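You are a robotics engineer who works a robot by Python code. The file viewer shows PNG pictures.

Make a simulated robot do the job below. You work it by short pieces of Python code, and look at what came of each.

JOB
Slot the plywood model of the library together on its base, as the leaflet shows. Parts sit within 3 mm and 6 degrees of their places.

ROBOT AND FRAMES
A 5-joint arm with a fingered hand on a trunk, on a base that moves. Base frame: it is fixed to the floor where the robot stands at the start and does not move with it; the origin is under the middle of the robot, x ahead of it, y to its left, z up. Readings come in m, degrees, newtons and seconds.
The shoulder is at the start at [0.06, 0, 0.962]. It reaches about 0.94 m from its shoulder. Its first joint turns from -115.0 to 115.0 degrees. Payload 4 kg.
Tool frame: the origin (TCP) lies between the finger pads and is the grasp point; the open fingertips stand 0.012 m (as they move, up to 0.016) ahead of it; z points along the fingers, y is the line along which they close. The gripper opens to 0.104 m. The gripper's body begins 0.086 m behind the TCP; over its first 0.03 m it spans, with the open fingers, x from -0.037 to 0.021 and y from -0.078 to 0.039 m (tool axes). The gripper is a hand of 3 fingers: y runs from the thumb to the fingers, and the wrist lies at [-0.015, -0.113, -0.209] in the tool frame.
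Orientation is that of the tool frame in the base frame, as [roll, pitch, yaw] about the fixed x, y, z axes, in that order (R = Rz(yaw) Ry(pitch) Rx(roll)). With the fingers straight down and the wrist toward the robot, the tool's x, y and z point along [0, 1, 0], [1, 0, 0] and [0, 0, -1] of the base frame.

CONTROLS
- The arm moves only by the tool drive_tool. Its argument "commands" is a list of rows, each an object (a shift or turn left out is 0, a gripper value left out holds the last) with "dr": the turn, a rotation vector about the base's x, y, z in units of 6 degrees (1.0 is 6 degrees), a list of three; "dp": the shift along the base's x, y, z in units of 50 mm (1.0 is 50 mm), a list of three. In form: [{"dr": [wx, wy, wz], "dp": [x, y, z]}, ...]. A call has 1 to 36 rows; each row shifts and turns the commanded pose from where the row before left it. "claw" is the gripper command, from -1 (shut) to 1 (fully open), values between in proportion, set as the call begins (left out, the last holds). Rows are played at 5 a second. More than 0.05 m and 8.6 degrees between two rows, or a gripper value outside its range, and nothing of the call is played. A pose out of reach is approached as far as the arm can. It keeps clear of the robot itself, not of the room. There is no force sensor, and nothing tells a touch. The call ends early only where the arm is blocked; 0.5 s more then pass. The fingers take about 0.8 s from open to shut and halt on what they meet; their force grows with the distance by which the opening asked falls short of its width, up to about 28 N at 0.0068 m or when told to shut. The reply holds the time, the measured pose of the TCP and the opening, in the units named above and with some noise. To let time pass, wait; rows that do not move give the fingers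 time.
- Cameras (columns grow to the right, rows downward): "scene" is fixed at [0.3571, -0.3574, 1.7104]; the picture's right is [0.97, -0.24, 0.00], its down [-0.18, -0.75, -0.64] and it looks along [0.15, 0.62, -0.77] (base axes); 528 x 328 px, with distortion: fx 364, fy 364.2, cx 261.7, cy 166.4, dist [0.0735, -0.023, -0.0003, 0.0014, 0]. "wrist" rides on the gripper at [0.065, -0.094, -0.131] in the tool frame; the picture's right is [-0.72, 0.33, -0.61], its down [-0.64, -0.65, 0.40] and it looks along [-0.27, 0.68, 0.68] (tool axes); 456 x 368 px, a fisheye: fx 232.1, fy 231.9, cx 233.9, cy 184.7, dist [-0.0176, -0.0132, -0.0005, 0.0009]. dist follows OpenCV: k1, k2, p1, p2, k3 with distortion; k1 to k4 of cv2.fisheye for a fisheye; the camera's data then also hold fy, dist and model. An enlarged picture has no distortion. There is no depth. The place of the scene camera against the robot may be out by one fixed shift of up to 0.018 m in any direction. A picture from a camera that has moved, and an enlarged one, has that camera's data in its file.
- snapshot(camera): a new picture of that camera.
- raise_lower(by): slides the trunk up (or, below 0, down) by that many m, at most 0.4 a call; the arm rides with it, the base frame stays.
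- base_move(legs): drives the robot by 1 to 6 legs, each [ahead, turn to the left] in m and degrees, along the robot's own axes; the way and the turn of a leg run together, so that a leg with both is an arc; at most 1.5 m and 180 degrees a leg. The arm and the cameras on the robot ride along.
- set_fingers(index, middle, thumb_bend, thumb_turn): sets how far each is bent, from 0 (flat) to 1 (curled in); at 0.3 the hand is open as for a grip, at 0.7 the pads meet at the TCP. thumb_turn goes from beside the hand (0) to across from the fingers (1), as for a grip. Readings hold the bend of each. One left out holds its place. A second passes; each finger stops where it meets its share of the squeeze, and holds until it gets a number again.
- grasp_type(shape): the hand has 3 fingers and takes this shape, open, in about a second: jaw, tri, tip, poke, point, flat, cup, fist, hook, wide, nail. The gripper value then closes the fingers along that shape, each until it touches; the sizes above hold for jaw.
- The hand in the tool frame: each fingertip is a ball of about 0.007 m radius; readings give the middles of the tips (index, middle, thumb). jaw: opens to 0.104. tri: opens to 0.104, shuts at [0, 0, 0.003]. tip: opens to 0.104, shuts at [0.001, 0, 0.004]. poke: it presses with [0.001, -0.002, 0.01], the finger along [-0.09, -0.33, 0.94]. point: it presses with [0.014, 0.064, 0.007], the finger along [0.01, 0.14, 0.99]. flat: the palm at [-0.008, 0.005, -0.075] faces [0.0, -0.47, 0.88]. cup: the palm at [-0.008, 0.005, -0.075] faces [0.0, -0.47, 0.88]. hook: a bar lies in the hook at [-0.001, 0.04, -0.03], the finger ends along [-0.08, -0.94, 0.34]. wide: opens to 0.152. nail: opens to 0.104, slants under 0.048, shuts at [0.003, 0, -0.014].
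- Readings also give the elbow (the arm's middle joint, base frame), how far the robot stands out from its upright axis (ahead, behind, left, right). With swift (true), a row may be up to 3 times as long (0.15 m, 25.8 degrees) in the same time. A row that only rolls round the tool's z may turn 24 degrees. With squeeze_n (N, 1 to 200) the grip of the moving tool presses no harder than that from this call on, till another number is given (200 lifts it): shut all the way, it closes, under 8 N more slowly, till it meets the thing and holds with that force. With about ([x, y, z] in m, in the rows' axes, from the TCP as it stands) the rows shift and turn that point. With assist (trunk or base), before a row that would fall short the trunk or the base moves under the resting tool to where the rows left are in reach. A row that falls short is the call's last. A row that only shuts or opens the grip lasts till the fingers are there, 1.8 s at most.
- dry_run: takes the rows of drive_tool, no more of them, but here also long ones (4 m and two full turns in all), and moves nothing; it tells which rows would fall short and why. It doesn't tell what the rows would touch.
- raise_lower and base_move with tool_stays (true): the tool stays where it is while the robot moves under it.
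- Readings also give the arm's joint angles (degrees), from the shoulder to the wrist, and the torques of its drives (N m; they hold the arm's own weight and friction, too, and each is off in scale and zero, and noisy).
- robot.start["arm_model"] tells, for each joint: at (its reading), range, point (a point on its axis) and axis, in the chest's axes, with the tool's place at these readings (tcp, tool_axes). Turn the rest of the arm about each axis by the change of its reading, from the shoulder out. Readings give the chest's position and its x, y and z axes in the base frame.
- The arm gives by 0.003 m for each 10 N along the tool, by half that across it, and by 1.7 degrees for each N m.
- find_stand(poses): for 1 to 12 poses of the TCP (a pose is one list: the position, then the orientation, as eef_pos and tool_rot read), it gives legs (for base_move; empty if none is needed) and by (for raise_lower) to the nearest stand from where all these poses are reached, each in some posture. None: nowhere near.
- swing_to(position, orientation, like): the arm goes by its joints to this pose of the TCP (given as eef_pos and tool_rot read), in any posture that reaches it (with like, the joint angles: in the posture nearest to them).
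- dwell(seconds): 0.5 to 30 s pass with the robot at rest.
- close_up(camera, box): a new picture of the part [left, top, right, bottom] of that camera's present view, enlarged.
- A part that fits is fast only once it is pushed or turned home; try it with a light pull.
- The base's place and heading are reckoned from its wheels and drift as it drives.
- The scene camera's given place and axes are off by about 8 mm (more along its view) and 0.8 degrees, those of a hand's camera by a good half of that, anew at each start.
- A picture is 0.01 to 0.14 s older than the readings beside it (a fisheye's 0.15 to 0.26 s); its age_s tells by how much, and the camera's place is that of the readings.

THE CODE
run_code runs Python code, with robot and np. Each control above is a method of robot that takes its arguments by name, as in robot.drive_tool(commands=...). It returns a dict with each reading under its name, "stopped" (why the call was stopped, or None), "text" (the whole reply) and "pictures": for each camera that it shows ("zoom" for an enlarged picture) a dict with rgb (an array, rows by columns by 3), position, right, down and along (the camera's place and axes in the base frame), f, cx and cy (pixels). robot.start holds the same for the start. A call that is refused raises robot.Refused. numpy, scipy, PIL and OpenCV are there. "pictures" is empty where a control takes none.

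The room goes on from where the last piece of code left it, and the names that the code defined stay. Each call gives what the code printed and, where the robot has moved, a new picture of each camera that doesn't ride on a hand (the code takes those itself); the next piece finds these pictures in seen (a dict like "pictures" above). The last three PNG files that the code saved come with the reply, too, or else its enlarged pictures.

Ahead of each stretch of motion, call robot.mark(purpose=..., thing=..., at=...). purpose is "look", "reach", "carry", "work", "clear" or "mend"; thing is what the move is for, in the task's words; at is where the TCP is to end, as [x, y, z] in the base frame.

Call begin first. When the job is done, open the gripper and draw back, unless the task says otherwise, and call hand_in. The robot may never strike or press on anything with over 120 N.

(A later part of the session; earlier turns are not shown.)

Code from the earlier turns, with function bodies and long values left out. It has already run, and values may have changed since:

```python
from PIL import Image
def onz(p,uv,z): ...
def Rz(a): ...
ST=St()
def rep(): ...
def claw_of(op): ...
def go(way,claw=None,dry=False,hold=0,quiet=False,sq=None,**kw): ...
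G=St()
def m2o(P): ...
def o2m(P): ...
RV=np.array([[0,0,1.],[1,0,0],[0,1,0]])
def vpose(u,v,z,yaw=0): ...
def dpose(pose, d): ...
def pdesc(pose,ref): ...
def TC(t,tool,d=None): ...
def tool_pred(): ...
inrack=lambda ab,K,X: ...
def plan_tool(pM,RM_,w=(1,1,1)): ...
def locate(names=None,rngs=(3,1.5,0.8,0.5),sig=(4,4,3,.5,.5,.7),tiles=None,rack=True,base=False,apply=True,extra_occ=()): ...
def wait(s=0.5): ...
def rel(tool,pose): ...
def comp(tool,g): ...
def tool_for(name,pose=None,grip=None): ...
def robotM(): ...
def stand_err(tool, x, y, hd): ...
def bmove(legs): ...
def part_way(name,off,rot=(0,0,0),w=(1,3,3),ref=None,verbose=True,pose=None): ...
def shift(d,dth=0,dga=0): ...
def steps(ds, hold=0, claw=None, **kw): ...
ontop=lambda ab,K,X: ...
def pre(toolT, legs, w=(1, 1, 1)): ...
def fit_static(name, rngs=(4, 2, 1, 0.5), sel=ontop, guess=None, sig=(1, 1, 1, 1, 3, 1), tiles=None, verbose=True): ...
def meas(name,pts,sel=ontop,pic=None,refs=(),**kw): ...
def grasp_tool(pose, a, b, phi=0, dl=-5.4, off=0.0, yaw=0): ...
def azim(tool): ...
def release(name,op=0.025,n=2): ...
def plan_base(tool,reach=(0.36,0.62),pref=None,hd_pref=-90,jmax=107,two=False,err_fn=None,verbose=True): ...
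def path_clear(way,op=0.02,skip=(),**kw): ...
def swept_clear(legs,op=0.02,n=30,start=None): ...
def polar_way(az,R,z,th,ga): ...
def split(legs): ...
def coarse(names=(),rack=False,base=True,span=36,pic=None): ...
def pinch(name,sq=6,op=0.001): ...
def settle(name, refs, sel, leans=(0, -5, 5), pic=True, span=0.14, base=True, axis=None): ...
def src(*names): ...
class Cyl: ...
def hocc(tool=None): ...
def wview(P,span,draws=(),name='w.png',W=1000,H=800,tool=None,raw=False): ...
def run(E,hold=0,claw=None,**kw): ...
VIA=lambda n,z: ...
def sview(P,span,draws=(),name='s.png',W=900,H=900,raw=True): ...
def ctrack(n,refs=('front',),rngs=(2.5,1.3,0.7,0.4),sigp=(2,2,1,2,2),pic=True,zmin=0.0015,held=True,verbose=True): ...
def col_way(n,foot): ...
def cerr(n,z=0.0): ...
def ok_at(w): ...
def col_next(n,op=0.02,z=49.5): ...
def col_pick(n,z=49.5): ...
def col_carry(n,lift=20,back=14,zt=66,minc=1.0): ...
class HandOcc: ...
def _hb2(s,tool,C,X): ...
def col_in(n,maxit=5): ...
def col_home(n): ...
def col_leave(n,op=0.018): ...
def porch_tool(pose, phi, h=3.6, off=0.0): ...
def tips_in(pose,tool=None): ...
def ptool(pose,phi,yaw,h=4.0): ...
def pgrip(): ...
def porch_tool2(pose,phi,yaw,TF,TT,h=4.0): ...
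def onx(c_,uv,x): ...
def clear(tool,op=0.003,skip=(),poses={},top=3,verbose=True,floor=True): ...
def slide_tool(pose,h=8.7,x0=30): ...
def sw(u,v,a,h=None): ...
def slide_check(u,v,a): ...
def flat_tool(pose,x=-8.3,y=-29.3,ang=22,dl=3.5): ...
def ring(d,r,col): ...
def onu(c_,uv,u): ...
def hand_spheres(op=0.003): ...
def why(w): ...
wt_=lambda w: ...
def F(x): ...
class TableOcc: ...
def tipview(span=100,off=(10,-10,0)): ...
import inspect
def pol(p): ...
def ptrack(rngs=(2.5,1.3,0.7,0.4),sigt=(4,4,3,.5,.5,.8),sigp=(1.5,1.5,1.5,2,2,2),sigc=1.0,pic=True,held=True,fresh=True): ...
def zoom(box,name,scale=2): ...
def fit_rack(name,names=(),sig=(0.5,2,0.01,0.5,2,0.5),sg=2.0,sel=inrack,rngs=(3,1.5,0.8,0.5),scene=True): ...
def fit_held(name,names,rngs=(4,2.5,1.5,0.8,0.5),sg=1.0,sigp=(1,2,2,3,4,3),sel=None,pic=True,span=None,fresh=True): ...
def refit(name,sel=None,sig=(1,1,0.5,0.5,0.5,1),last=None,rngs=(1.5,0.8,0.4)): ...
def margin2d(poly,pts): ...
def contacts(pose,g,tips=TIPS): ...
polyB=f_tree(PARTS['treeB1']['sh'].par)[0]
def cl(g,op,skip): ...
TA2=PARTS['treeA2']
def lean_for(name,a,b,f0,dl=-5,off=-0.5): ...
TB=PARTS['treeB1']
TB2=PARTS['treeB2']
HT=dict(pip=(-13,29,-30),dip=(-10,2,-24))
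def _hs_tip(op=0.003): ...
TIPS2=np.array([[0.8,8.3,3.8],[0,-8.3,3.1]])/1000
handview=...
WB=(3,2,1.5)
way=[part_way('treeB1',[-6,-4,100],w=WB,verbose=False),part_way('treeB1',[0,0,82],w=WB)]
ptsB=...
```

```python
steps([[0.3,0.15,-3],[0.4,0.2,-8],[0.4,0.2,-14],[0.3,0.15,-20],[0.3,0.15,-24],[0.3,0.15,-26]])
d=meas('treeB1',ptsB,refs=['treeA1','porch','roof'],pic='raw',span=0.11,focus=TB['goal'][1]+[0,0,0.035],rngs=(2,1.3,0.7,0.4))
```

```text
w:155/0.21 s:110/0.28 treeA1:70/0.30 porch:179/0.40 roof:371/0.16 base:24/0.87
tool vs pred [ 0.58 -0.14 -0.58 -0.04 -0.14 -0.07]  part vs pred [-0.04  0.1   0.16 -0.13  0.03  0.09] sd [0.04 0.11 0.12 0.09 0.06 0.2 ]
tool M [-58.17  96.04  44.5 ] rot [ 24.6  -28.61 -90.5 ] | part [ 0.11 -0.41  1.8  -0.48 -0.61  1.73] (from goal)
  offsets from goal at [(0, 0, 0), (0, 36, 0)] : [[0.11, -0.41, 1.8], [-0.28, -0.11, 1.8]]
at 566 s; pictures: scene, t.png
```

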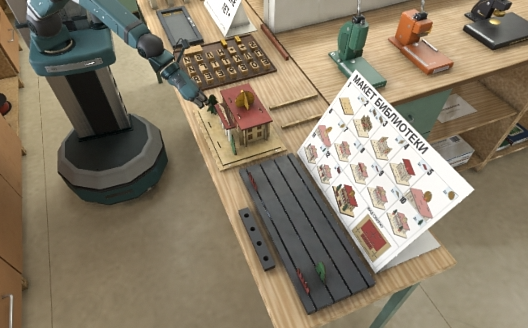

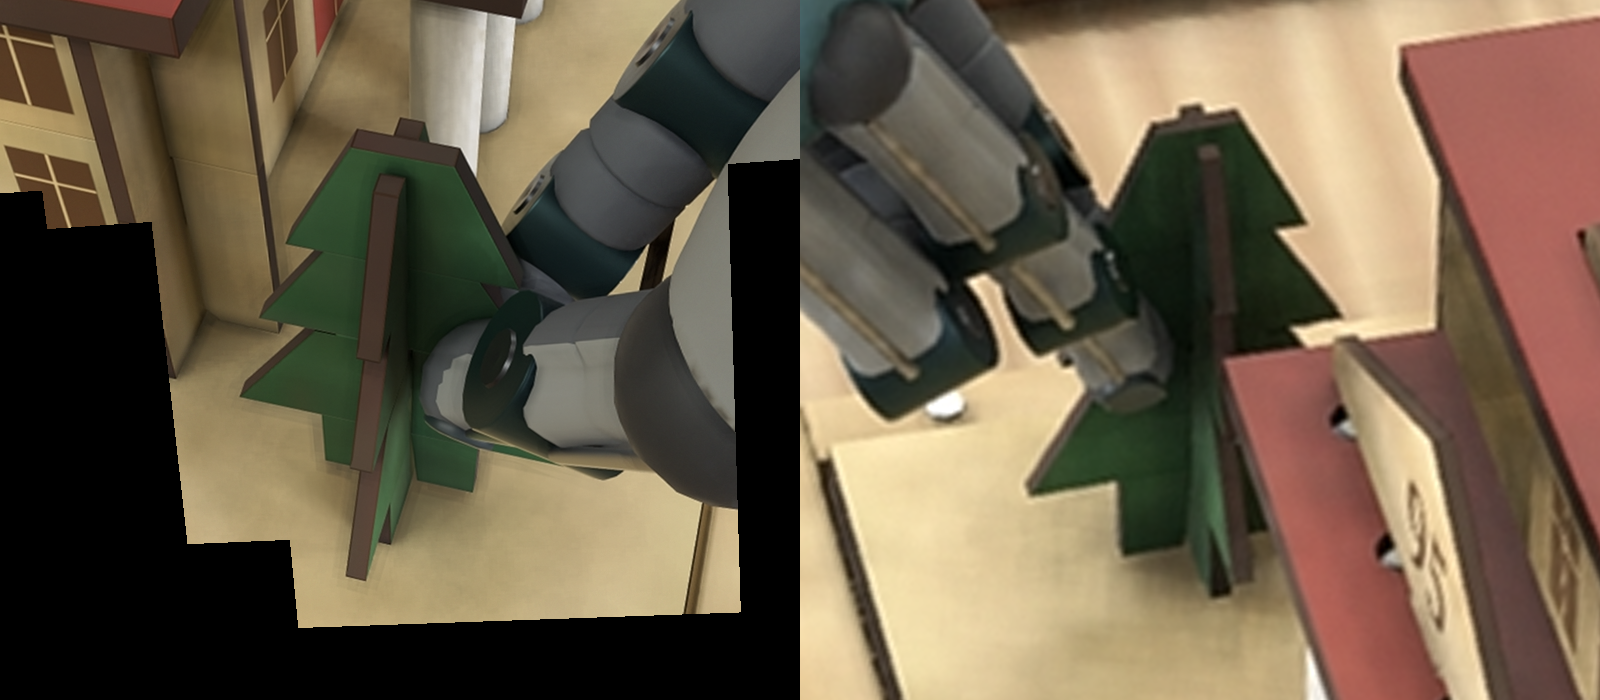

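```python
steps([[0,0.1,-2.3]],hold=1)
release('crosswise tree',op=0.016,n=2);TB['st']='placed';TB['pose']=TB['goal']
way=[shift([-14,0,14]),shift([-36,0,42]),shift([-62,0,85])]
if path_clear(way,0.015,blend=0.012)>1.5:
    go(way,v=0.028,blend=0.012);wait()
    settle('treeB1',['porch','roof'],ontop,leans=(0,),pic=False)
    settle('treeA1',['porch','roof'],ontop,leans=(0,),pic=False)
    c=wview((-43,98,35),140,draws=['treeA1','treeB1'],name='w.png',W=800,H=700)
    handview(span=150,off=(-15,0,25));print(ST.r['fingertips'],ST.r['bend'])
```

```text
arm path hand clearance (4.6, [-61.0, 96.0, 45.0]) part None largest u -61
t 569.8 p [0.3552 0.5043 0.9994] dp(mm) [ 4.28 -0.21 -5.2 ] dR [0.   0.75 0.72] open 0.0182 J [-32.0, 32.5, 74.7, 22.8, 47.0] tq [-0.09, -20.67, -8.87, -0.71, -0.14] chest [-0.069, 1.167, 0.9648]
porch:206/0.22 roof:393/0.18 base:471/0.13
tool moved vs prediction [ 0.58  0.75  1.25 -0.09 -0.16  0.21] sd [0.04 0.05 0.05 0.02 0.02 0.01] 
 tool in M [-119.59   96.89  128.44] rot [ 23.84 -29.93 -94.16]
treeB1 scores [155] from goal [-0.52 -1.28  0.17 -0.97  0.02 -0.45]
porch:208/0.26 roof:384/0.16 base:487/0.12
tool moved vs prediction [-0.07  0.12  0.2   0.02  0.   -0.01] sd [0.04 0.05 0.05 0.02 0.02 0.01] 
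 tool in M [-119.66   97.01  128.64] rot [ 23.84 -29.92 -94.18]
treeA1 scores [116] from goal [ 0.32 -0.91 -0.63  0.2  -0.17  1.29]
[[-0.0001, 0.0153, 0.0048], [-0.009, -0.0041, -0.0472], [-0.0011, -0.0166, 0.0029]] [0.63, 0.93, 0.63, 1.0]
at 570 s; pictures: scene, w.png, t.png
```

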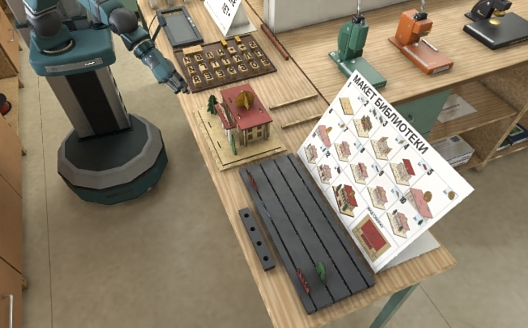

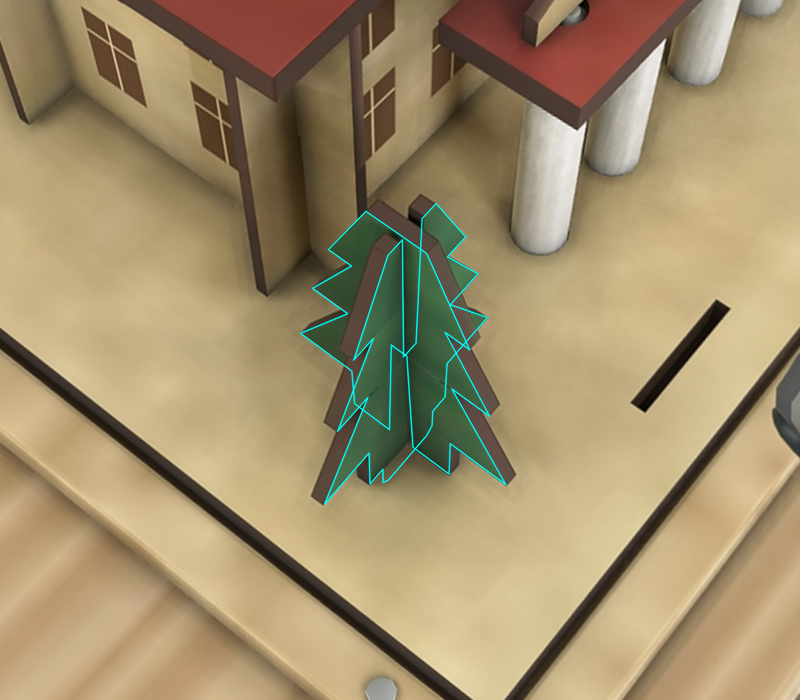

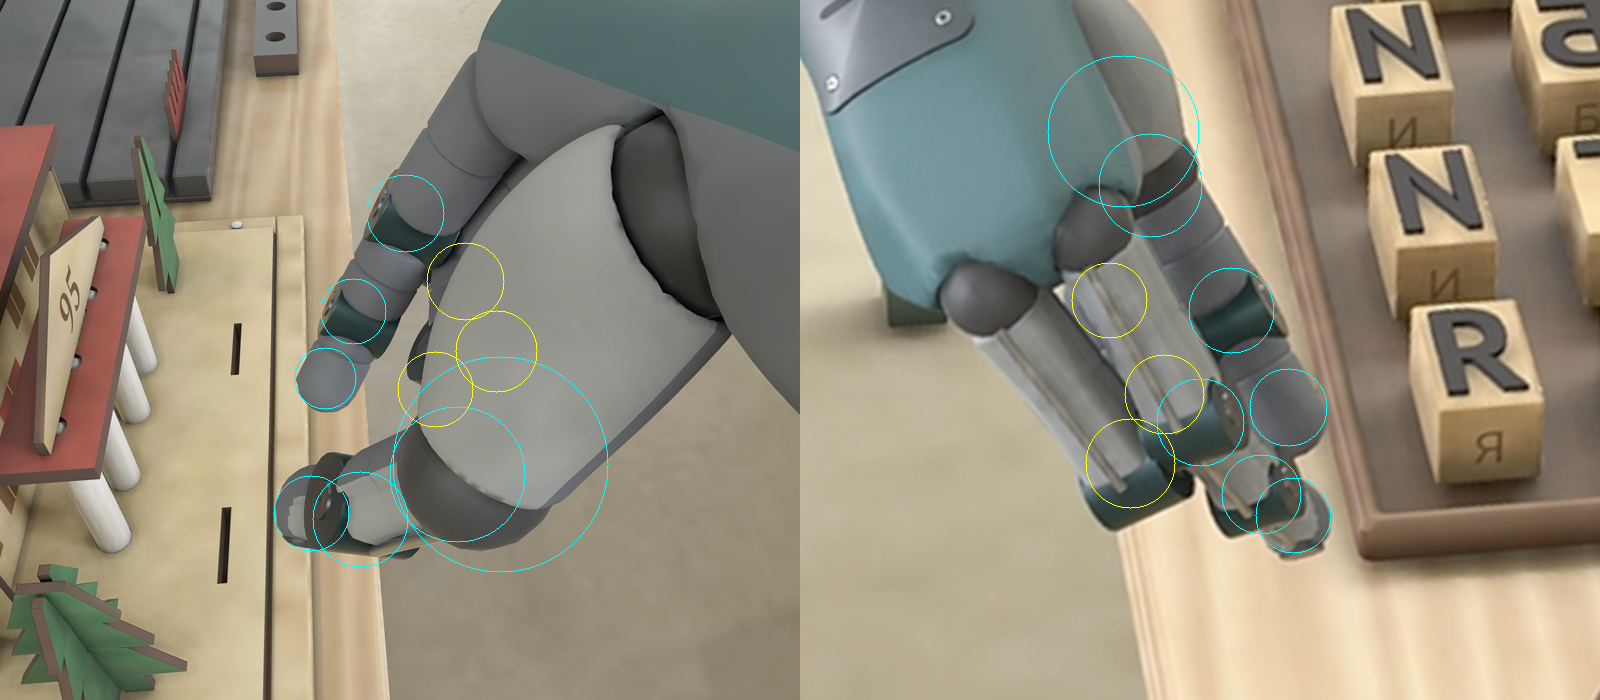

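```python
HT['pip']=(-14,35,-30)
w=robot.snapshot(camera='wrist')['pictures']['wrist'];Image.fromarray(w['rgb']).resize((912,736)).save('w.png')
fit_static('treeB2',sel=inrack,rngs=(2,1,0.5));print(pdesc(TB2['pose'],(RV,np.zeros(3))))
gB=grasp_tool(TB2['pose'],-14.3,43,32,-5)
legs=plan_base(gB,reach=(0.40,0.55),hd_pref=-72,jmax=100.5)
swept_clear(legs,0.018)
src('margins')
```

```text
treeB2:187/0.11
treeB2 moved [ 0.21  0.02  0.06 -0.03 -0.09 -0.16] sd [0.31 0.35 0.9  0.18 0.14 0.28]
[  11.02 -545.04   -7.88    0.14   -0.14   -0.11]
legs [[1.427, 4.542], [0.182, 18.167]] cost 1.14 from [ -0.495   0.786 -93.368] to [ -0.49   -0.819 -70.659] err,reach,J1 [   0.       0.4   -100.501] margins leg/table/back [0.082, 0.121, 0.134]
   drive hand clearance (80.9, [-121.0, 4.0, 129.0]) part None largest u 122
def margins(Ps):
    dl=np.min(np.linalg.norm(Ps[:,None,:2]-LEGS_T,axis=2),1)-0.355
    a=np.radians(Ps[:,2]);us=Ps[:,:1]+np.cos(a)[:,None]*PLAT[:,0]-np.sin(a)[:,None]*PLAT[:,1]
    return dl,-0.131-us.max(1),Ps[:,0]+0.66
at 570 s; pictures: w.png
```

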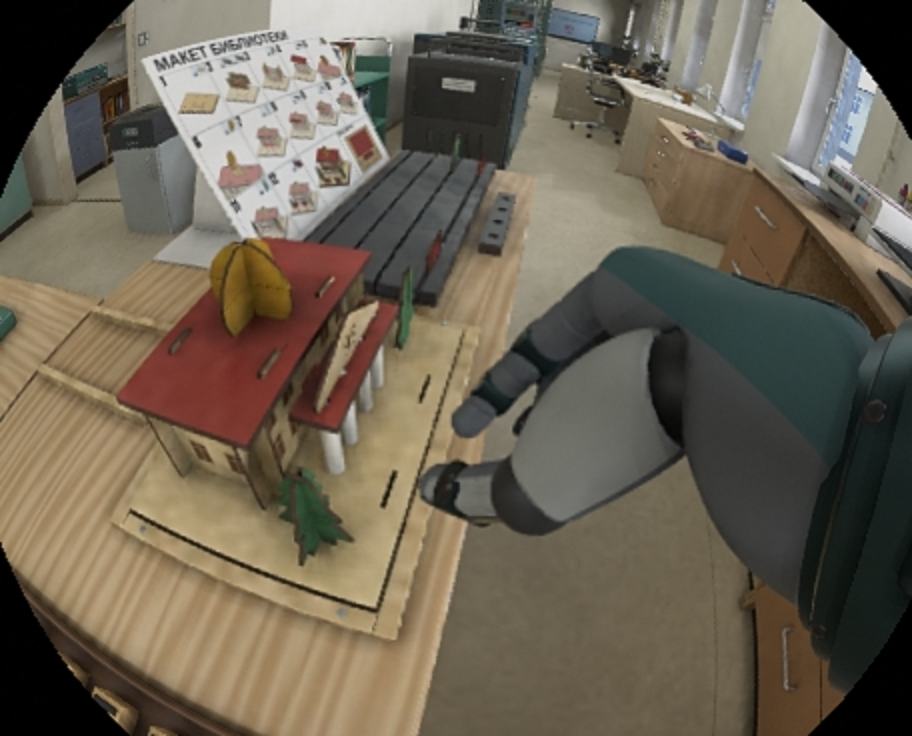

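```python
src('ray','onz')
c=TC(w,tool_pred())
z_=robot.close_up(camera='wrist',box=[190,20,290,100])['pictures']['zoom'];Image.fromarray(z_['rgb']).resize((912,736)).save('w.png');cz=TC(z_,tool_pred())
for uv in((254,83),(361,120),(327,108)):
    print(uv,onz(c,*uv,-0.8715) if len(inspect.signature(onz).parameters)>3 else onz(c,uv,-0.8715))
```

```text
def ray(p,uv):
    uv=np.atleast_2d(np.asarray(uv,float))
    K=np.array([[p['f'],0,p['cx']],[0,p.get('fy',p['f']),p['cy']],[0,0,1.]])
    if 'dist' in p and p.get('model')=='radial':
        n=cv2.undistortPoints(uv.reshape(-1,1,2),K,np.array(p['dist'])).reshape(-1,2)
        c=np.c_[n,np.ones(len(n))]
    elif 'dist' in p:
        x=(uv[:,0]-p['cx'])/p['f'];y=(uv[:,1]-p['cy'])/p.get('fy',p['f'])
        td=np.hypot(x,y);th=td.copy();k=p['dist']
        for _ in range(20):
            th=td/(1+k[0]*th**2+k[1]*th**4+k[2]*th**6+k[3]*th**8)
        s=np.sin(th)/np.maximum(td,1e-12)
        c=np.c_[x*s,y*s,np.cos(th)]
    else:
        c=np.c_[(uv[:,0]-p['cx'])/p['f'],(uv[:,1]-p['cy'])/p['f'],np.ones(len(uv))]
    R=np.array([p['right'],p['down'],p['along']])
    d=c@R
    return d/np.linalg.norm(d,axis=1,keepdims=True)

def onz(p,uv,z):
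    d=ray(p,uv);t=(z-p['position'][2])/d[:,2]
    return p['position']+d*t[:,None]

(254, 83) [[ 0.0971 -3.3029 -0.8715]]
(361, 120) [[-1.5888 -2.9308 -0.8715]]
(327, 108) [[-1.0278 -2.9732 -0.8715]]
at 570 s; pictures: w.png
```

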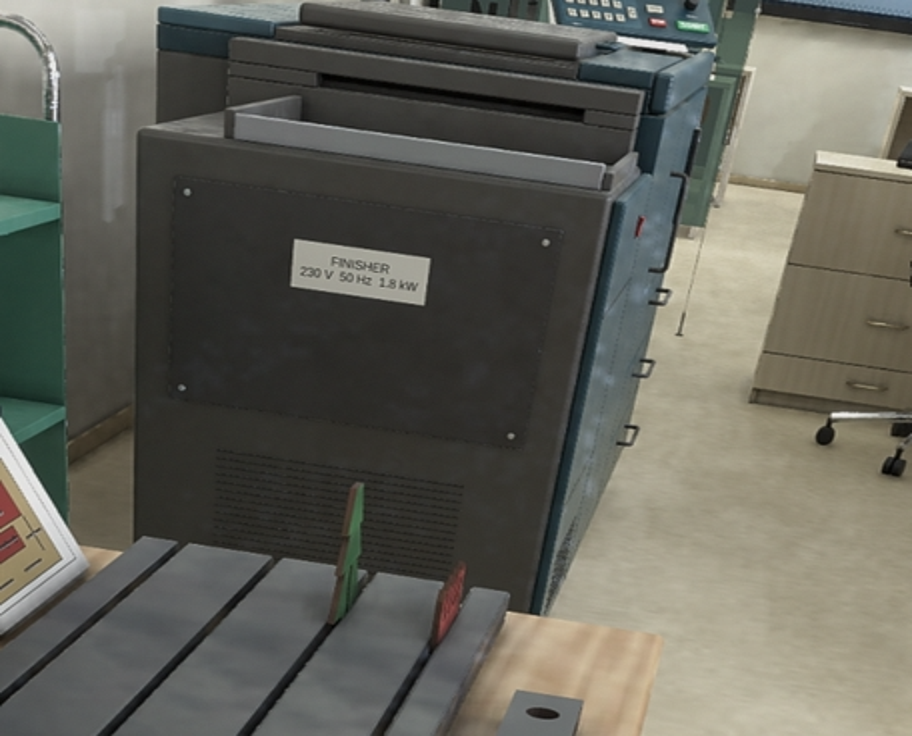

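```python
robot.mark(purpose='reach',thing='crosswise tree',at=list(map(float,m2o(gB[1]))))
bmove(split([(L*0.992,t) for L,t in legs]))
print(stand_err(gB,*robotM()),tool_pred()[1])
wh=plan_tool(gB[1]+[-0.004,-0.028,0.066],gB[0])[0]
way=[polar_way(0,0.58,0.125,wh[1],wh[2]),wh]
if path_clear(way,0.022,polar=True,blend=0.04)>20:
    go(way,polar=True,blend=0.04,claw=claw_of(0.022),sq=7,v=0.045,w=7);wait()
    tool=coarse(['treeB2'],rack=True,base=False,span=45)
    print(stand_err(gB,*robotM()),ST.r['fingertips'],ST.r['bend'])
    c=wview((0,-520,30),260,draws=['treeB2','fence2'],name='w.png',W=900,H=700)
```

```text
base planned [ -0.4902  -0.8062 -70.6593] reckoned [ -0.4948  -0.8135 -70.9886]
t 579.5 p [ 0.6821 -0.8788  0.9998] dp(mm) [ 5.3   2.55 -4.8 ] dR [-0.25  0.6   0.64] open 0.0182 J [-32.0, 32.5, 74.6, 22.9, 47.0] tq [-0.09, -20.9, -8.76, -0.83, -0.14] chest [0.0364, -0.4287, 0.9629]
(np.float64(1.0145049651593894), np.float64(0.4016428641236058), np.float64(-99.81629840469304)) [ 0.1145 -1.3073  0.1286]
   arm path hand clearance (42.3, [7.0, -587.0, 101.0]) part None largest u 149
t 583.8 p [ 0.5259 -0.1685  0.9731] dp(mm) [ 3.78  1.66 -3.94] dR [-0.67 -0.1   0.49] open 0.023 J [-97.9, 6.0, 117.4, 5.2, 39.4] tq [-0.33, -12.54, -8.08, -0.85, -0.15] chest [0.0365, -0.4286, 0.9629]
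coarse shift [-4.5 -1.5  0. ] peak 2261 next 845
treeB2:201/0.18 rack:997/0.44
tool moved vs prediction [-0.33  1.16 -0.71 -0.86 -0.69  0.23] sd [0.12 0.06 0.18 0.05 0.04 0.04] 
 tool in M [   2.05 -587.78  100.37] rot [29.87 -6.82 -2.49]
(np.float64(2.3094334798916663), np.float64(0.4064728904414876), np.float64(-99.18582727156229)) [[-0.0008, 0.0179, 0.0047], [-0.009, -0.0041, -0.0472], [-0.0003, -0.0194, 0.0019]] [0.61, 0.93, 0.61, 1.0]
at 584 s; pictures: scene, w.png
```

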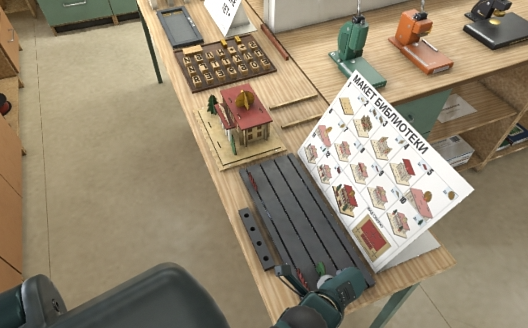

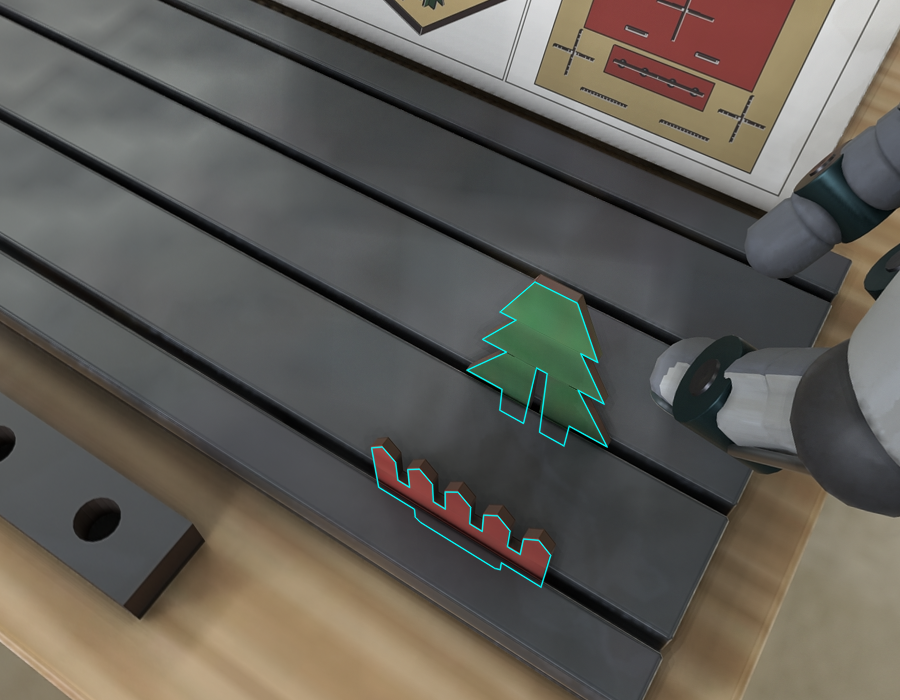

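```python
fit_rack('treeB2',sig=(0.3,0.5,0.3,0.3,1,0.3),scene=False)
fit_rack('fence2',sig=(0.3,0.5,0.5,0.3,2,0.3),scene=False)
phi,gB=lean_for('treeB2',-14.4,43.2,32,off=0.8);print(phi,contacts(TB2['pose'],gB,TIPS2))
w2_,e=plan_tool(gB[1]+[0,-0.001,-0.0008],gB[0],(1,2,3));print(e)
way=[(w2_[0]+Rz(G.a)@[0,-0.012,0.024],w2_[1],w2_[2]),w2_]
if path_clear(way,0.022,blend=0.01)>3:
    go(way,v=0.022,blend=0.01,quiet=True);wait()
    tool=locate(['treeB2','fence2'],extra_occ=hocc());print((tool[1]-gB[1])*1000,tips_in(TB2['pose']))
    c=wview((10,-550,35),110,draws=['treeB2'],name='w.png',W=800,H=600)
```

```text
w:199/0.13
treeB2 moved [-0.05  0.1  -0.02  0.08  0.07  0.05] {} [0.15 0.1  0.24 0.08 0.09 0.19] at [  10.97 -544.94   -7.9     0.22   -0.07   -0.06]
w:198/0.11
fence2 moved [0.12 0.25 0.44 0.06 0.17 0.1 ] {} [0.12 0.09 0.24 0.17 0.22 0.09] at [ -34.58 -545.25   -0.56    0.06    0.17    0.1 ]
29.57077509191164 [[-12.193   40.9315]
 [-12.519   39.8849]]
[-0.0806 -0.0112 -0.0118]
   arm path hand clearance (8.9, [12.0, -562.0, 38.0]) part None largest u 12
treeB2:153/0.23 fence2:198/0.17 rack:871/0.50
tool moved vs prediction [ 0.83 -1.59 -0.89 -0.21  0.18 -0.08] sd [0.03 0.02 0.06 0.04 0.03 0.03] 
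 tool in M [  12.52 -562.1    33.56] rot [29.47 -4.83 -1.46]
[ 0.8257 -2.5924 -1.6877] [[-16.2  38.4  19.9]
 [-47.7  77.8  -6.5]
 [-15.5  38.3 -17.5]]
at 587 s; pictures: scene, w.png
```

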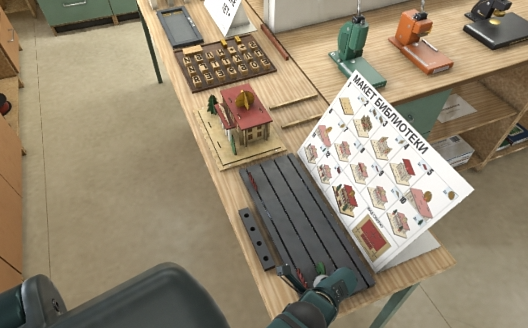

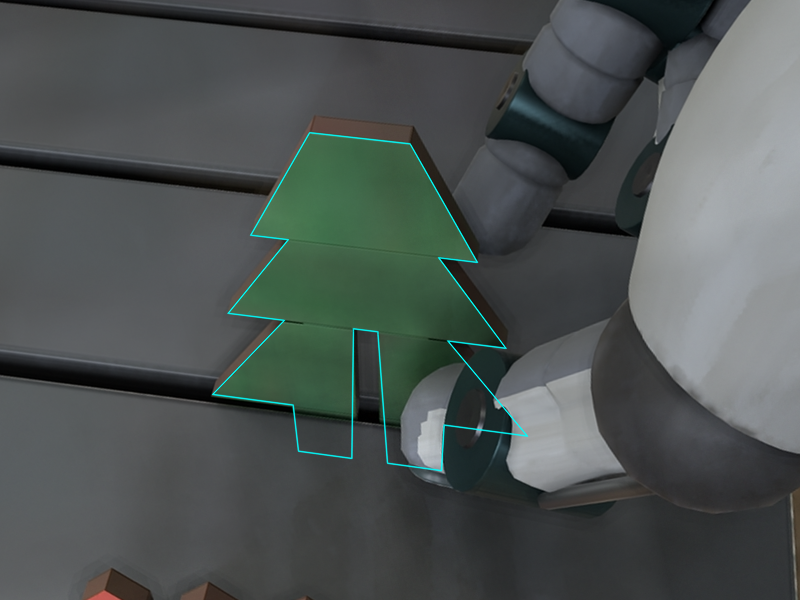

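```python
steps([[-0.6,2.8,2.0]],hold=1);wait()
tool=locate(['treeB2','fence2'],extra_occ=hocc());d=(tool[1]-gB[1])*1000;m=margin2d(polyB,contacts(TB2['pose'],tool,TIPS2));print(d,contacts(TB2['pose'],tool,TIPS2),m)
if m.min()>3.2 and contacts(TB2['pose'],tool,TIPS2)[:,0].max()<-11:
    pinch('treeB2',sq=7);TB2['ref']=(0,0,0)
    robot.mark(purpose='carry',thing='crosswise tree',at=list(map(float,m2o(tool_for('treeB2')[1]))))
    steps([[0,0,2.5],[0,0,8],[0,0,17],[-1,-1,31],[-4,-3,48],[-9,-7,63],[-13,-10,72]]);rep();wait()
    tool=locate(['fence2'],extra_occ=hocc()+[(TB2['sh'],comp(tool_pred(),TB2['grip']))])
    fit_held('treeB2',[],rngs=(4,3,2,1.2,0.7,0.4),sigp=(1,1,1,3,5,6));print(tips_in(TB2['pose']),pdesc(TB2['pose'],(RV,np.zeros(3))))
```

```text
treeB2:146/0.26 fence2:198/0.14 rack:831/0.50
tool moved vs prediction [ 0.06  0.83 -0.03  0.1   0.02 -0.05] sd [0.03 0.02 0.06 0.05 0.04 0.03] 
 tool in M [  11.98 -558.47   35.53] rot [29.57 -4.75 -1.26]
[0.2875 1.0386 0.2857] [[-11.1414  41.1758]
 [-11.5085  40.1873]] [5.0967 4.4206]
pinched 0.0009 [0.7, 0.96, 0.69, 1.0] [[0.0024, 0.005, 0.0042], [-0.0089, -0.0041, -0.0517], [-0.0005, -0.0075, 0.0025]]
t 591.4 p [ 0.5209 -0.1496  0.9802] dp(mm) [ 3.95  0.79 -4.92] dR [-0.84  0.16  0.5 ] open 0.001 J [-99.8, 6.8, 114.1, 9.3, 40.0] tq [-0.01, -12.91, -8.63, -0.73, -0.14] chest [0.0363, -0.4287, 0.9629]
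fence2:198/0.11 rack:913/0.43
tool moved vs prediction [-0.54 -0.74  1.01 -0.17  0.08 -0.07] sd [0.1  0.11 0.21 0.08 0.07 0.04] 
 tool in M [  -1.56 -569.21  108.55] rot [29.39 -4.75 -1.57]
w:184/0.22 s:137/0.44
treeB2 moved [ 1.82  0.34  1.35  0.86 -2.76  6.88] {} [0.16 0.05 0.18 0.05 0.08 0.2 ]
grip: rot about pinch,side,along [1.38 5.76 7.28] TCP in part [-13.51  42.22  -0.83] 0.001 [0.7, 1.0, 0.69, 1.0] [[0.0024, 0.005, 0.0042], [-0.009, -0.0031, -0.0595], [-0.0005, -0.0075, 0.0025]]
[[-10.3  39.8   4.8]
 [-48.5  90.2 -10.9]
 [-11.6  39.6  -8. ]] [  -0.3  -554.9    66.6     0.92   -2.74    6.51]
at 592 s; pictures: scene, t.png
```

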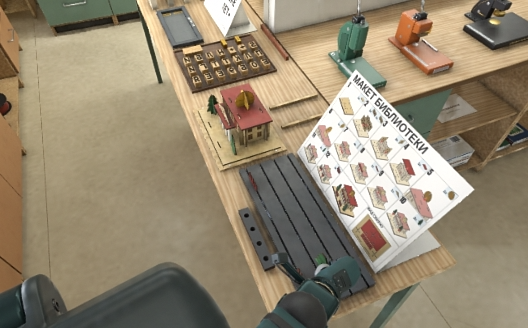

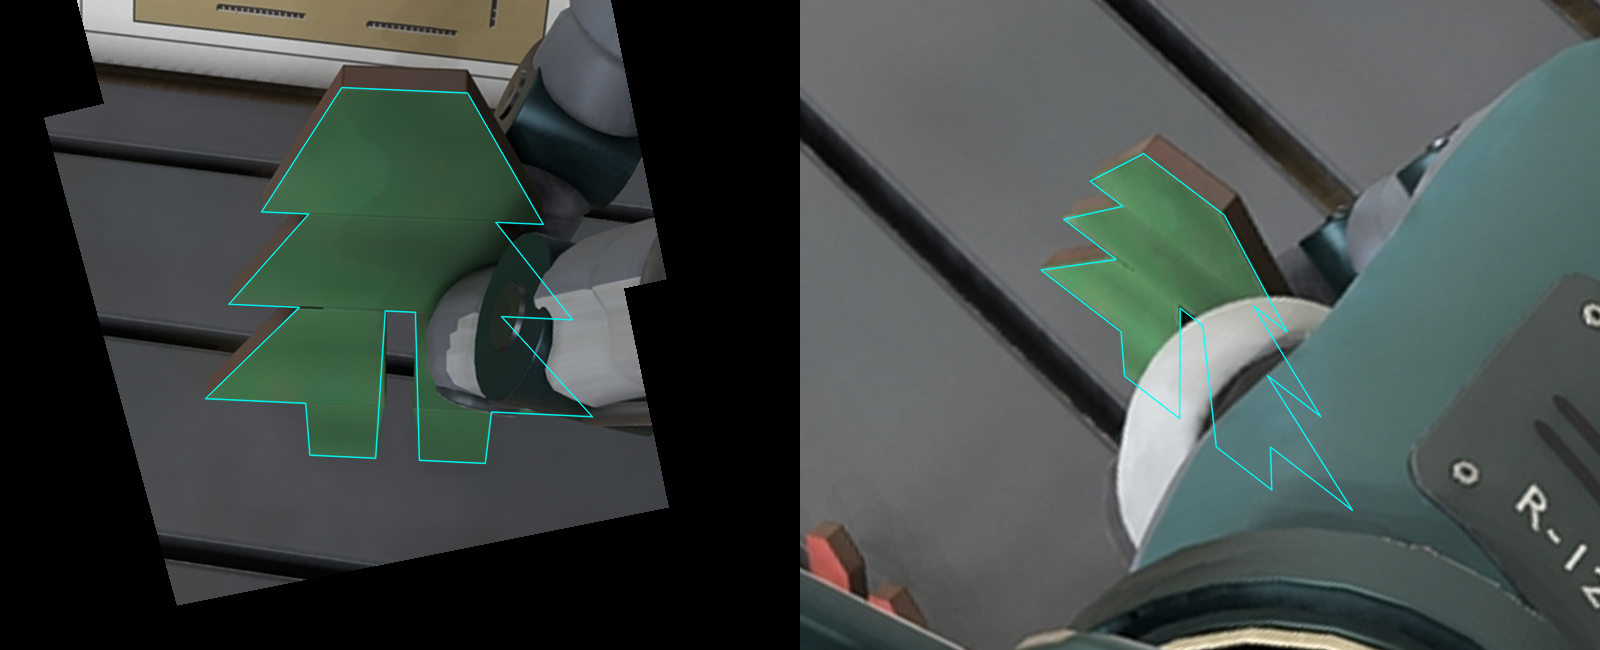

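```python
g_=comp(TA2['pose'],rel(TA2['goal'],vpose(-43,-98.05,0,-90)));TB2['goal']=(vpose(-43,-98.05,0,-90)[0],np.r_[g_[1][:2],0.0])
T_=tool_for('treeB2');print(azim(T_));clear(T_,0.003,skip=['treeB2']);clear(T_,0.014,skip=['treeB2'])
legs=plan_base(T_,reach=(0.4,0.635),pref=0.625,jmax=99)
hov=tool_for('treeB2',dpose(TB2['goal'],[-35,0,118,0,0,0]));w_=pre(hov,legs);shM=o2m(ST.sh);print(o2m(w_[0]),pol(o2m(w_[0])),pol(tool_pred()[1]))
way=[polar_way(5,0.56,0.15,w_[1],w_[2]),w_]
path_clear(way,0.003,polar=True,blend=0.05);go(way,polar=True,blend=0.05,dry=True)
swept_clear(legs,0.003,start=w_)
```

```text
(np.float64(-67.74639682329766), np.float64(46.613138604321755))
  clearance [(1.3, 'treeA2', 'thumb0'), (11.1, 'porch', 'thumb1'), (26.6, 'ped', 'thumb1')]
  clearance [(0.4, 'treeA2', 'thumb0'), (8.2, 'porch', 'thumb1'), (24.0, 'col1', 'thumb1')]
legs [[0.0, -21.67], [-1.499, -2.944]] cost 1.30 from [ -0.499  -0.815 -70.976] to [ -0.392   0.679 -95.59 ] err,reach,J1 [  0.      0.635 -28.516] margins leg/table/back [0.044, 0.04, 0.161]
[ 0.097  -1.3966  0.1602] (np.float64(-42.27490442639865), np.float64(0.779407302445654)) (np.float64(32.372803747816896), np.float64(0.5660890653187849))
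   arm path hand clearance (70.7, [1.0, -573.0, 109.0]) part (48.1, 'fence2', [1.0, -573.0, 109.0]) largest u 155
24 rows; every row is in reach
fingertips at the last pose, as now bent (base frame): [[0.678, -0.971, 1.03], [0.639, -0.975, 1.081], [0.672, -0.96, 1.029]]
   drive hand clearance (87.2, [-92.0, -98.0, 160.0]) part (48.8, 'treeA2', [-92.0, -98.0, 160.0]) largest u 90
at 592 s; pictures: scene
```

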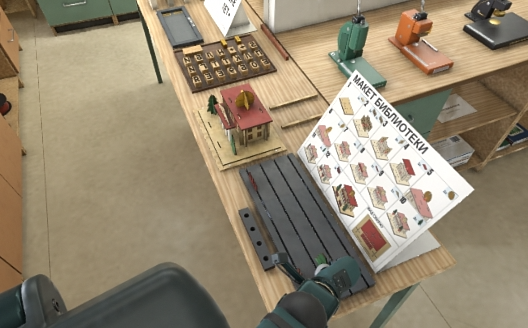

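```python
gy=dpose(TB2['goal'],[0,0,0,0,-0.6,3.4]);T_=tool_for('treeB2',gy);print(azim(T_));clear(T_,0.003,skip=['treeB2']);clear(T_,0.012,skip=['treeB2'])
legs=plan_base(T_,reach=(0.4,0.64),pref=0.635,jmax=99)
hov=tool_for('treeB2',dpose(gy,[-35,0,118,0,0,0]));w_=pre(hov,legs);print(o2m(w_[0]),pol(o2m(w_[0])))
way=[polar_way(5,0.56,0.15,w_[1],w_[2]),w_]
path_clear(way,0.003,polar=True,blend=0.05);go(way,polar=True,blend=0.05,dry=True)
swept_clear(legs,0.003,start=w_)
```

```text
(np.float64(-63.83140820440358), np.float64(46.85916667202334))
  clearance [(2.2, 'treeA2', 'thumb0'), (13.6, 'porch', 'thumb1'), (29.1, 'ped', 'thumb1')]
  clearance [(1.8, 'treeA2', 'thumb0'), (11.3, 'porch', 'thumb1'), (26.9, 'col1', 'thumb0')]
legs [[-0.045, -18.687], [-1.429, -5.834]] cost 1.19 from [ -0.499  -0.815 -70.976] to [ -0.442   0.656 -95.497] err,reach,J1 [ -0.      0.637 -32.369] margins leg/table/back [0.067, 0.091, 0.153]
[ 0.1326 -1.3564  0.1601] (np.float64(-38.33140495371118), np.float64(0.7805502854055193))
   arm path hand clearance (70.7, [1.0, -573.0, 109.0]) part (48.1, 'fence2', [1.0, -573.0, 109.0]) largest u 166
23 rows; every row is in reach
fingertips at the last pose, as now bent (base frame): [[0.712, -0.929, 1.029], [0.672, -0.935, 1.08], [0.705, -0.917, 1.029]]
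   drive hand clearance (87.5, [-92.0, -98.0, 160.0]) part (48.9, 'treeA2', [-92.0, -98.0, 160.0]) largest u 126
at 592 s; pictures: scene
```

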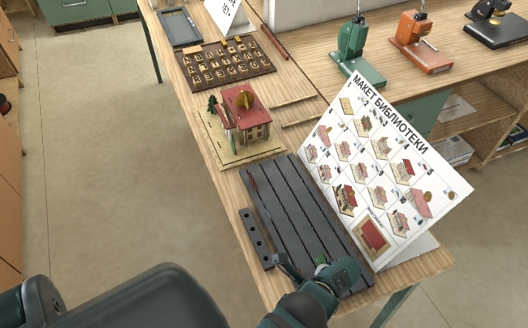

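```python
go(way,polar=True,blend=0.05,v=0.045,w=7,quiet=True);bmove(split(legs))
tool=coarse(['roof','porch'],span=45)
fit_held('treeB2',[],rngs=(3,2,1.2,0.7,0.4),sigp=(1,1,1,3,3,3))
print('stand',stand_err(tool_for('treeB2'),*robotM()),robotM(),pdesc(TB2['pose'],TB2['goal']))
for w in((3,2,1.5),(3,2,1),(3,3,1)):part_way('treeB2',[0,0,30],w=w)
```

```text
base planned [ -0.4425   0.6558 -95.4919] reckoned [ -0.4439   0.6407 -95.3889]
t 605.2 p [0.4019 0.2997 1.0335] dp(mm) [ 5.12  0.67 -3.15] dR [0.23 0.41 0.6 ] open 0.0 J [-30.5, 45.7, 44.8, 43.2, 40.6] tq [0.08, -23.56, -8.89, -0.75, -0.12] chest [-0.0033, 1.0281, 0.9643]
coarse shift [3. 6. 0.] peak 8345 next 6184
roof:358/0.14 porch:213/0.14 base:377/0.07
tool moved vs prediction [ 1.31 -2.28  1.54  1.18  0.33  0.58] sd [0.05 0.12 0.1  0.06 0.02 0.02] 
 tool in M [ -87.87 -109.19  161.62] rot [ 19.87 -24.1  -93.94]
w:195/0.29 s:229/0.40
treeB2 moved [ 0.08 -0.41 -0.2   4.89  1.51 -3.4 ] {} [0.02 0.09 0.1  0.07 0.04 0.15]
grip: rot about pinch,side,along [-0.3   8.4   1.99] TCP in part [-13.6   42.38  -1.26] 0.0 [0.69, 1.0, 0.69, 1.0] [[0.0008, 0.0056, 0.0037], [-0.009, -0.0031, -0.0595], [-0.0001, -0.0069, 0.0026]]
stand (np.float64(-3.187276742013097), np.float64(0.6072944997846489), np.float64(-33.27560230325366)) (np.float64(-0.4473090556352597), np.float64(0.6407481751122565), np.float64(-94.7979978812695)) [-32.6   -8.12 118.88   5.37   1.89  -0.55]
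plan: off [0, 0, 30] orientation left over [ 0.17 -0.73  1.83] th,ga 127.49 41.16
plan: off [0, 0, 30] orientation left over [ 0.09 -0.38  2.13] th,ga 127.58 40.72
plan: off [0, 0, 30] orientation left over [ 0.09 -0.18  2.27] th,ga 127.67 40.5
at 605 s; pictures: scene, t.png
```

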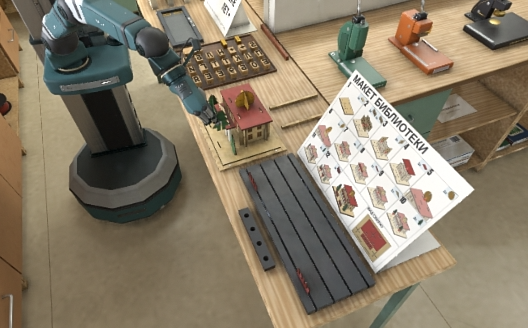

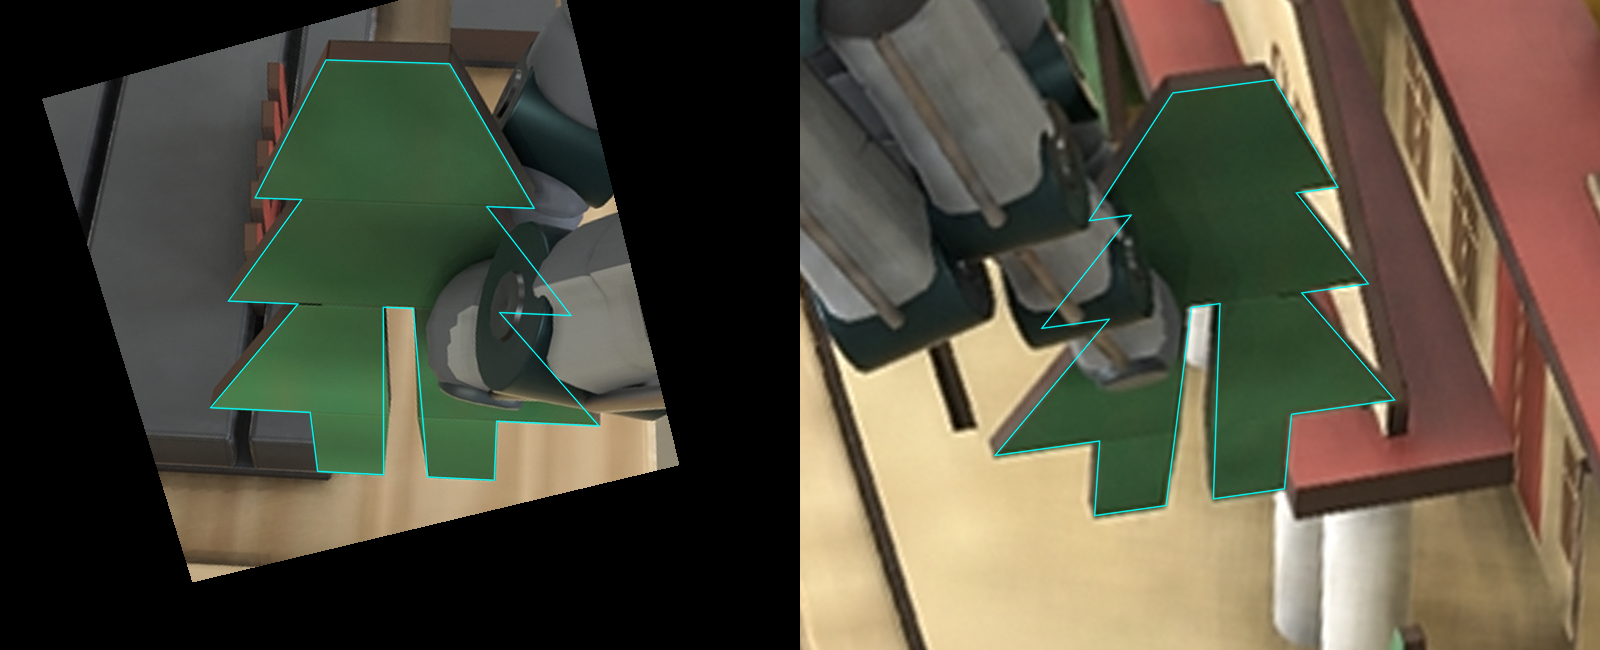

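```python
WB=(3,2,1)
way=[part_way('treeB2',[-6,-2,100],w=WB,verbose=False),part_way('treeB2',[0,0,82],w=WB)]
if path_clear(way,0.003,blend=0.01)>4:
    go(way,v=0.022,blend=0.01,quiet=True)
    d=meas('treeB2',ptsB,refs=['treeA2','porch','roof'],pic=True,span=0.14,focus=TB2['goal'][1]+[0,0,0.085],rngs=(3,2,1.3,0.7,0.4))
```

```text
plan: off [0, 0, 82] orientation left over [ 0.09 -0.38  2.13] th,ga 127.58 40.72
   arm path hand clearance (41.0, [-57.0, -98.0, 124.0]) part (7.8, 'treeA2', [-57.0, -98.0, 124.0]) largest u -57
w:186/0.29 s:221/0.27 treeA2:0/0.00 porch:232/0.15 roof:332/0.15 base:104/0.17
tool vs pred [-0.07 -0.99  0.17 -0.03 -0.01 -0.07]  part vs pred [-0.03  0.21  0.2  -0.58  0.06  0.48] sd [0.03 0.09 0.09 0.06 0.04 0.14]
tool M [-57.06 -98.78 124.46] rot [ 18.33 -29.47 -89.71] | part [-0.13 -1.13 82.37 -0.5  -0.33  2.54] (from goal)
  offsets from goal at [(0, 0, 0), (0, 36, 0)] : [[-0.13, -1.13, 82.37], [-0.35, -0.83, 82.37]]
at 607 s; pictures: scene, t.png
```

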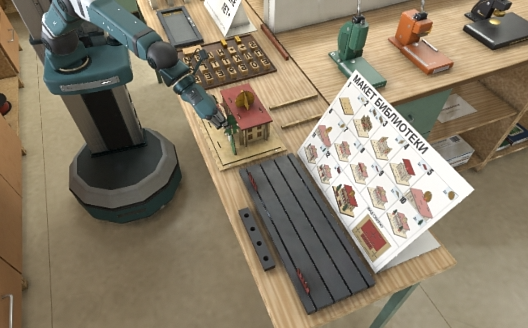

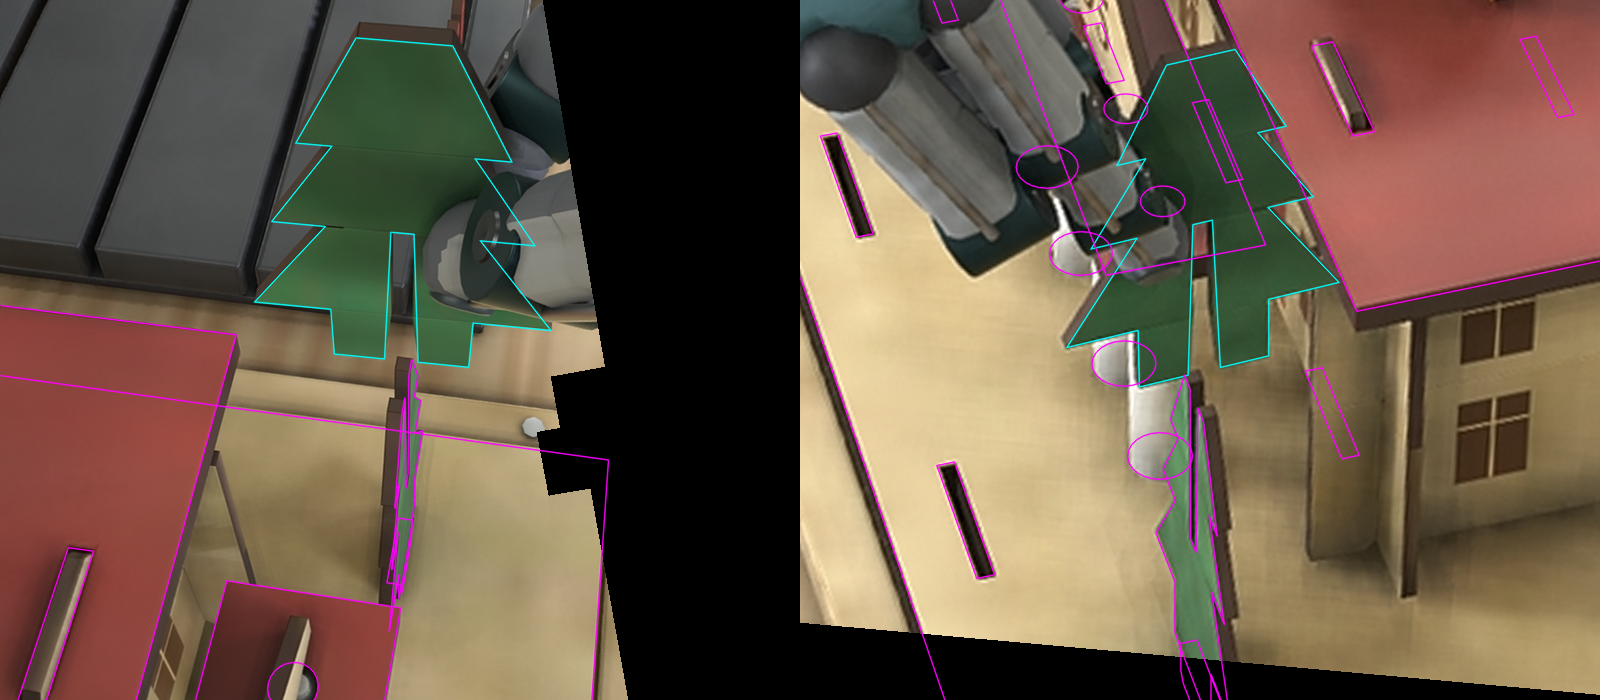

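```python
go([shift([-0.6,0.5,-10]),shift([-0.6,0.5,-40.5])],v=0.012,blend=0.004,quiet=True)
d=meas('treeB2',ptsB,refs=['treeA2','porch','roof'],pic='raw',span=0.08,focus=TB2['goal'][1]+[0,0,0.06],rngs=(2,1.3,0.7,0.4))
```

```text
w:161/0.30 s:162/0.14 treeA2:0/0.00 porch:208/0.17 roof:253/0.14 base:133/0.12
tool vs pred [-0.4   0.67 -0.25  0.07 -0.01  0.04]  part vs pred [ 0.04  0.04  0.08 -0.21  0.03  0.18] sd [0.03 0.08 0.08 0.07 0.05 0.17]
tool M [-58.06 -97.61  83.7 ] rot [ 18.39 -29.42 -89.72] | part [-1.12  0.03 41.69 -0.63 -0.3   2.74] (from goal)
  offsets from goal at [(0, 0, 0), (0, 36, 0)] : [[-1.12, 0.03, 41.69], [-1.31, 0.42, 41.69]]
at 609 s; pictures: scene, t.png
```

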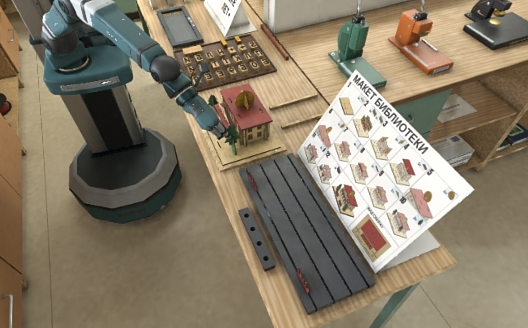

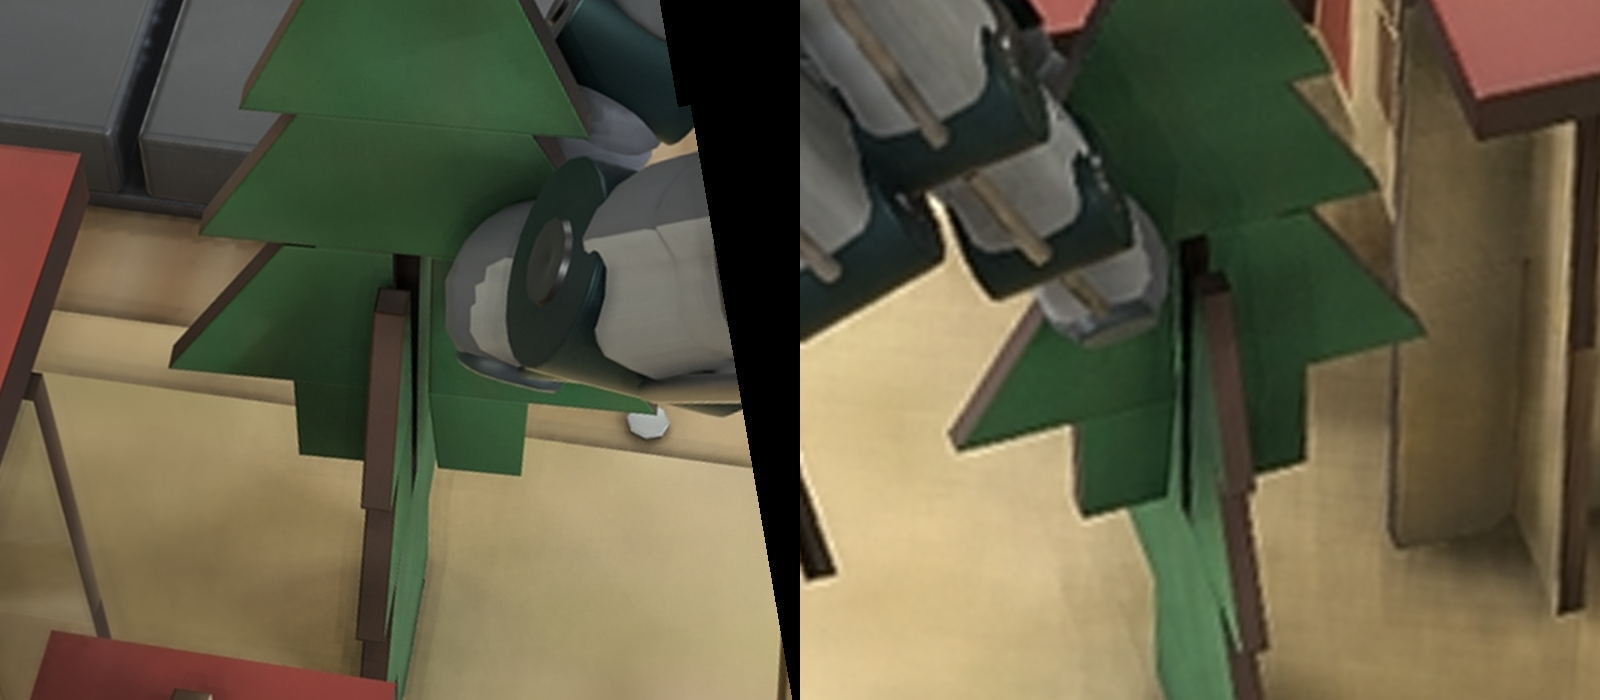

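```python
steps([[1.0,-0.3,-1.0],[1.1,-0.35,-3.2],[1.1,-0.35,-6.5],[1.1,-0.35,-10.5],[1.1,-0.35,-14]])
d=meas('treeB2',ptsB,refs=['treeA2','porch','roof'],pic='raw',span=0.08,focus=TB2['goal'][1]+[0,0,0.055],rngs=(2,1.3,0.7,0.4))
```

```text
w:157/0.24 s:165/0.15 treeA2:0/0.00 porch:185/0.17 roof:239/0.10 base:131/0.16
tool vs pred [-0.85  1.24 -0.34  0.01 -0.05 -0.03]  part vs pred [-0.03 -0.01  0.01 -0.05  0.03  0.11] sd [0.03 0.08 0.07 0.07 0.05 0.17]
tool M [-57.81 -96.72  69.36] rot [ 18.44 -29.44 -89.69] | part [-0.88  0.92 27.36 -0.67 -0.32  2.88] (from goal)
  offsets from goal at [(0, 0, 0), (0, 36, 0)] : [[-0.88, 0.92, 27.36], [-1.09, 1.33, 27.36]]
at 611 s; pictures: scene, t.png
```

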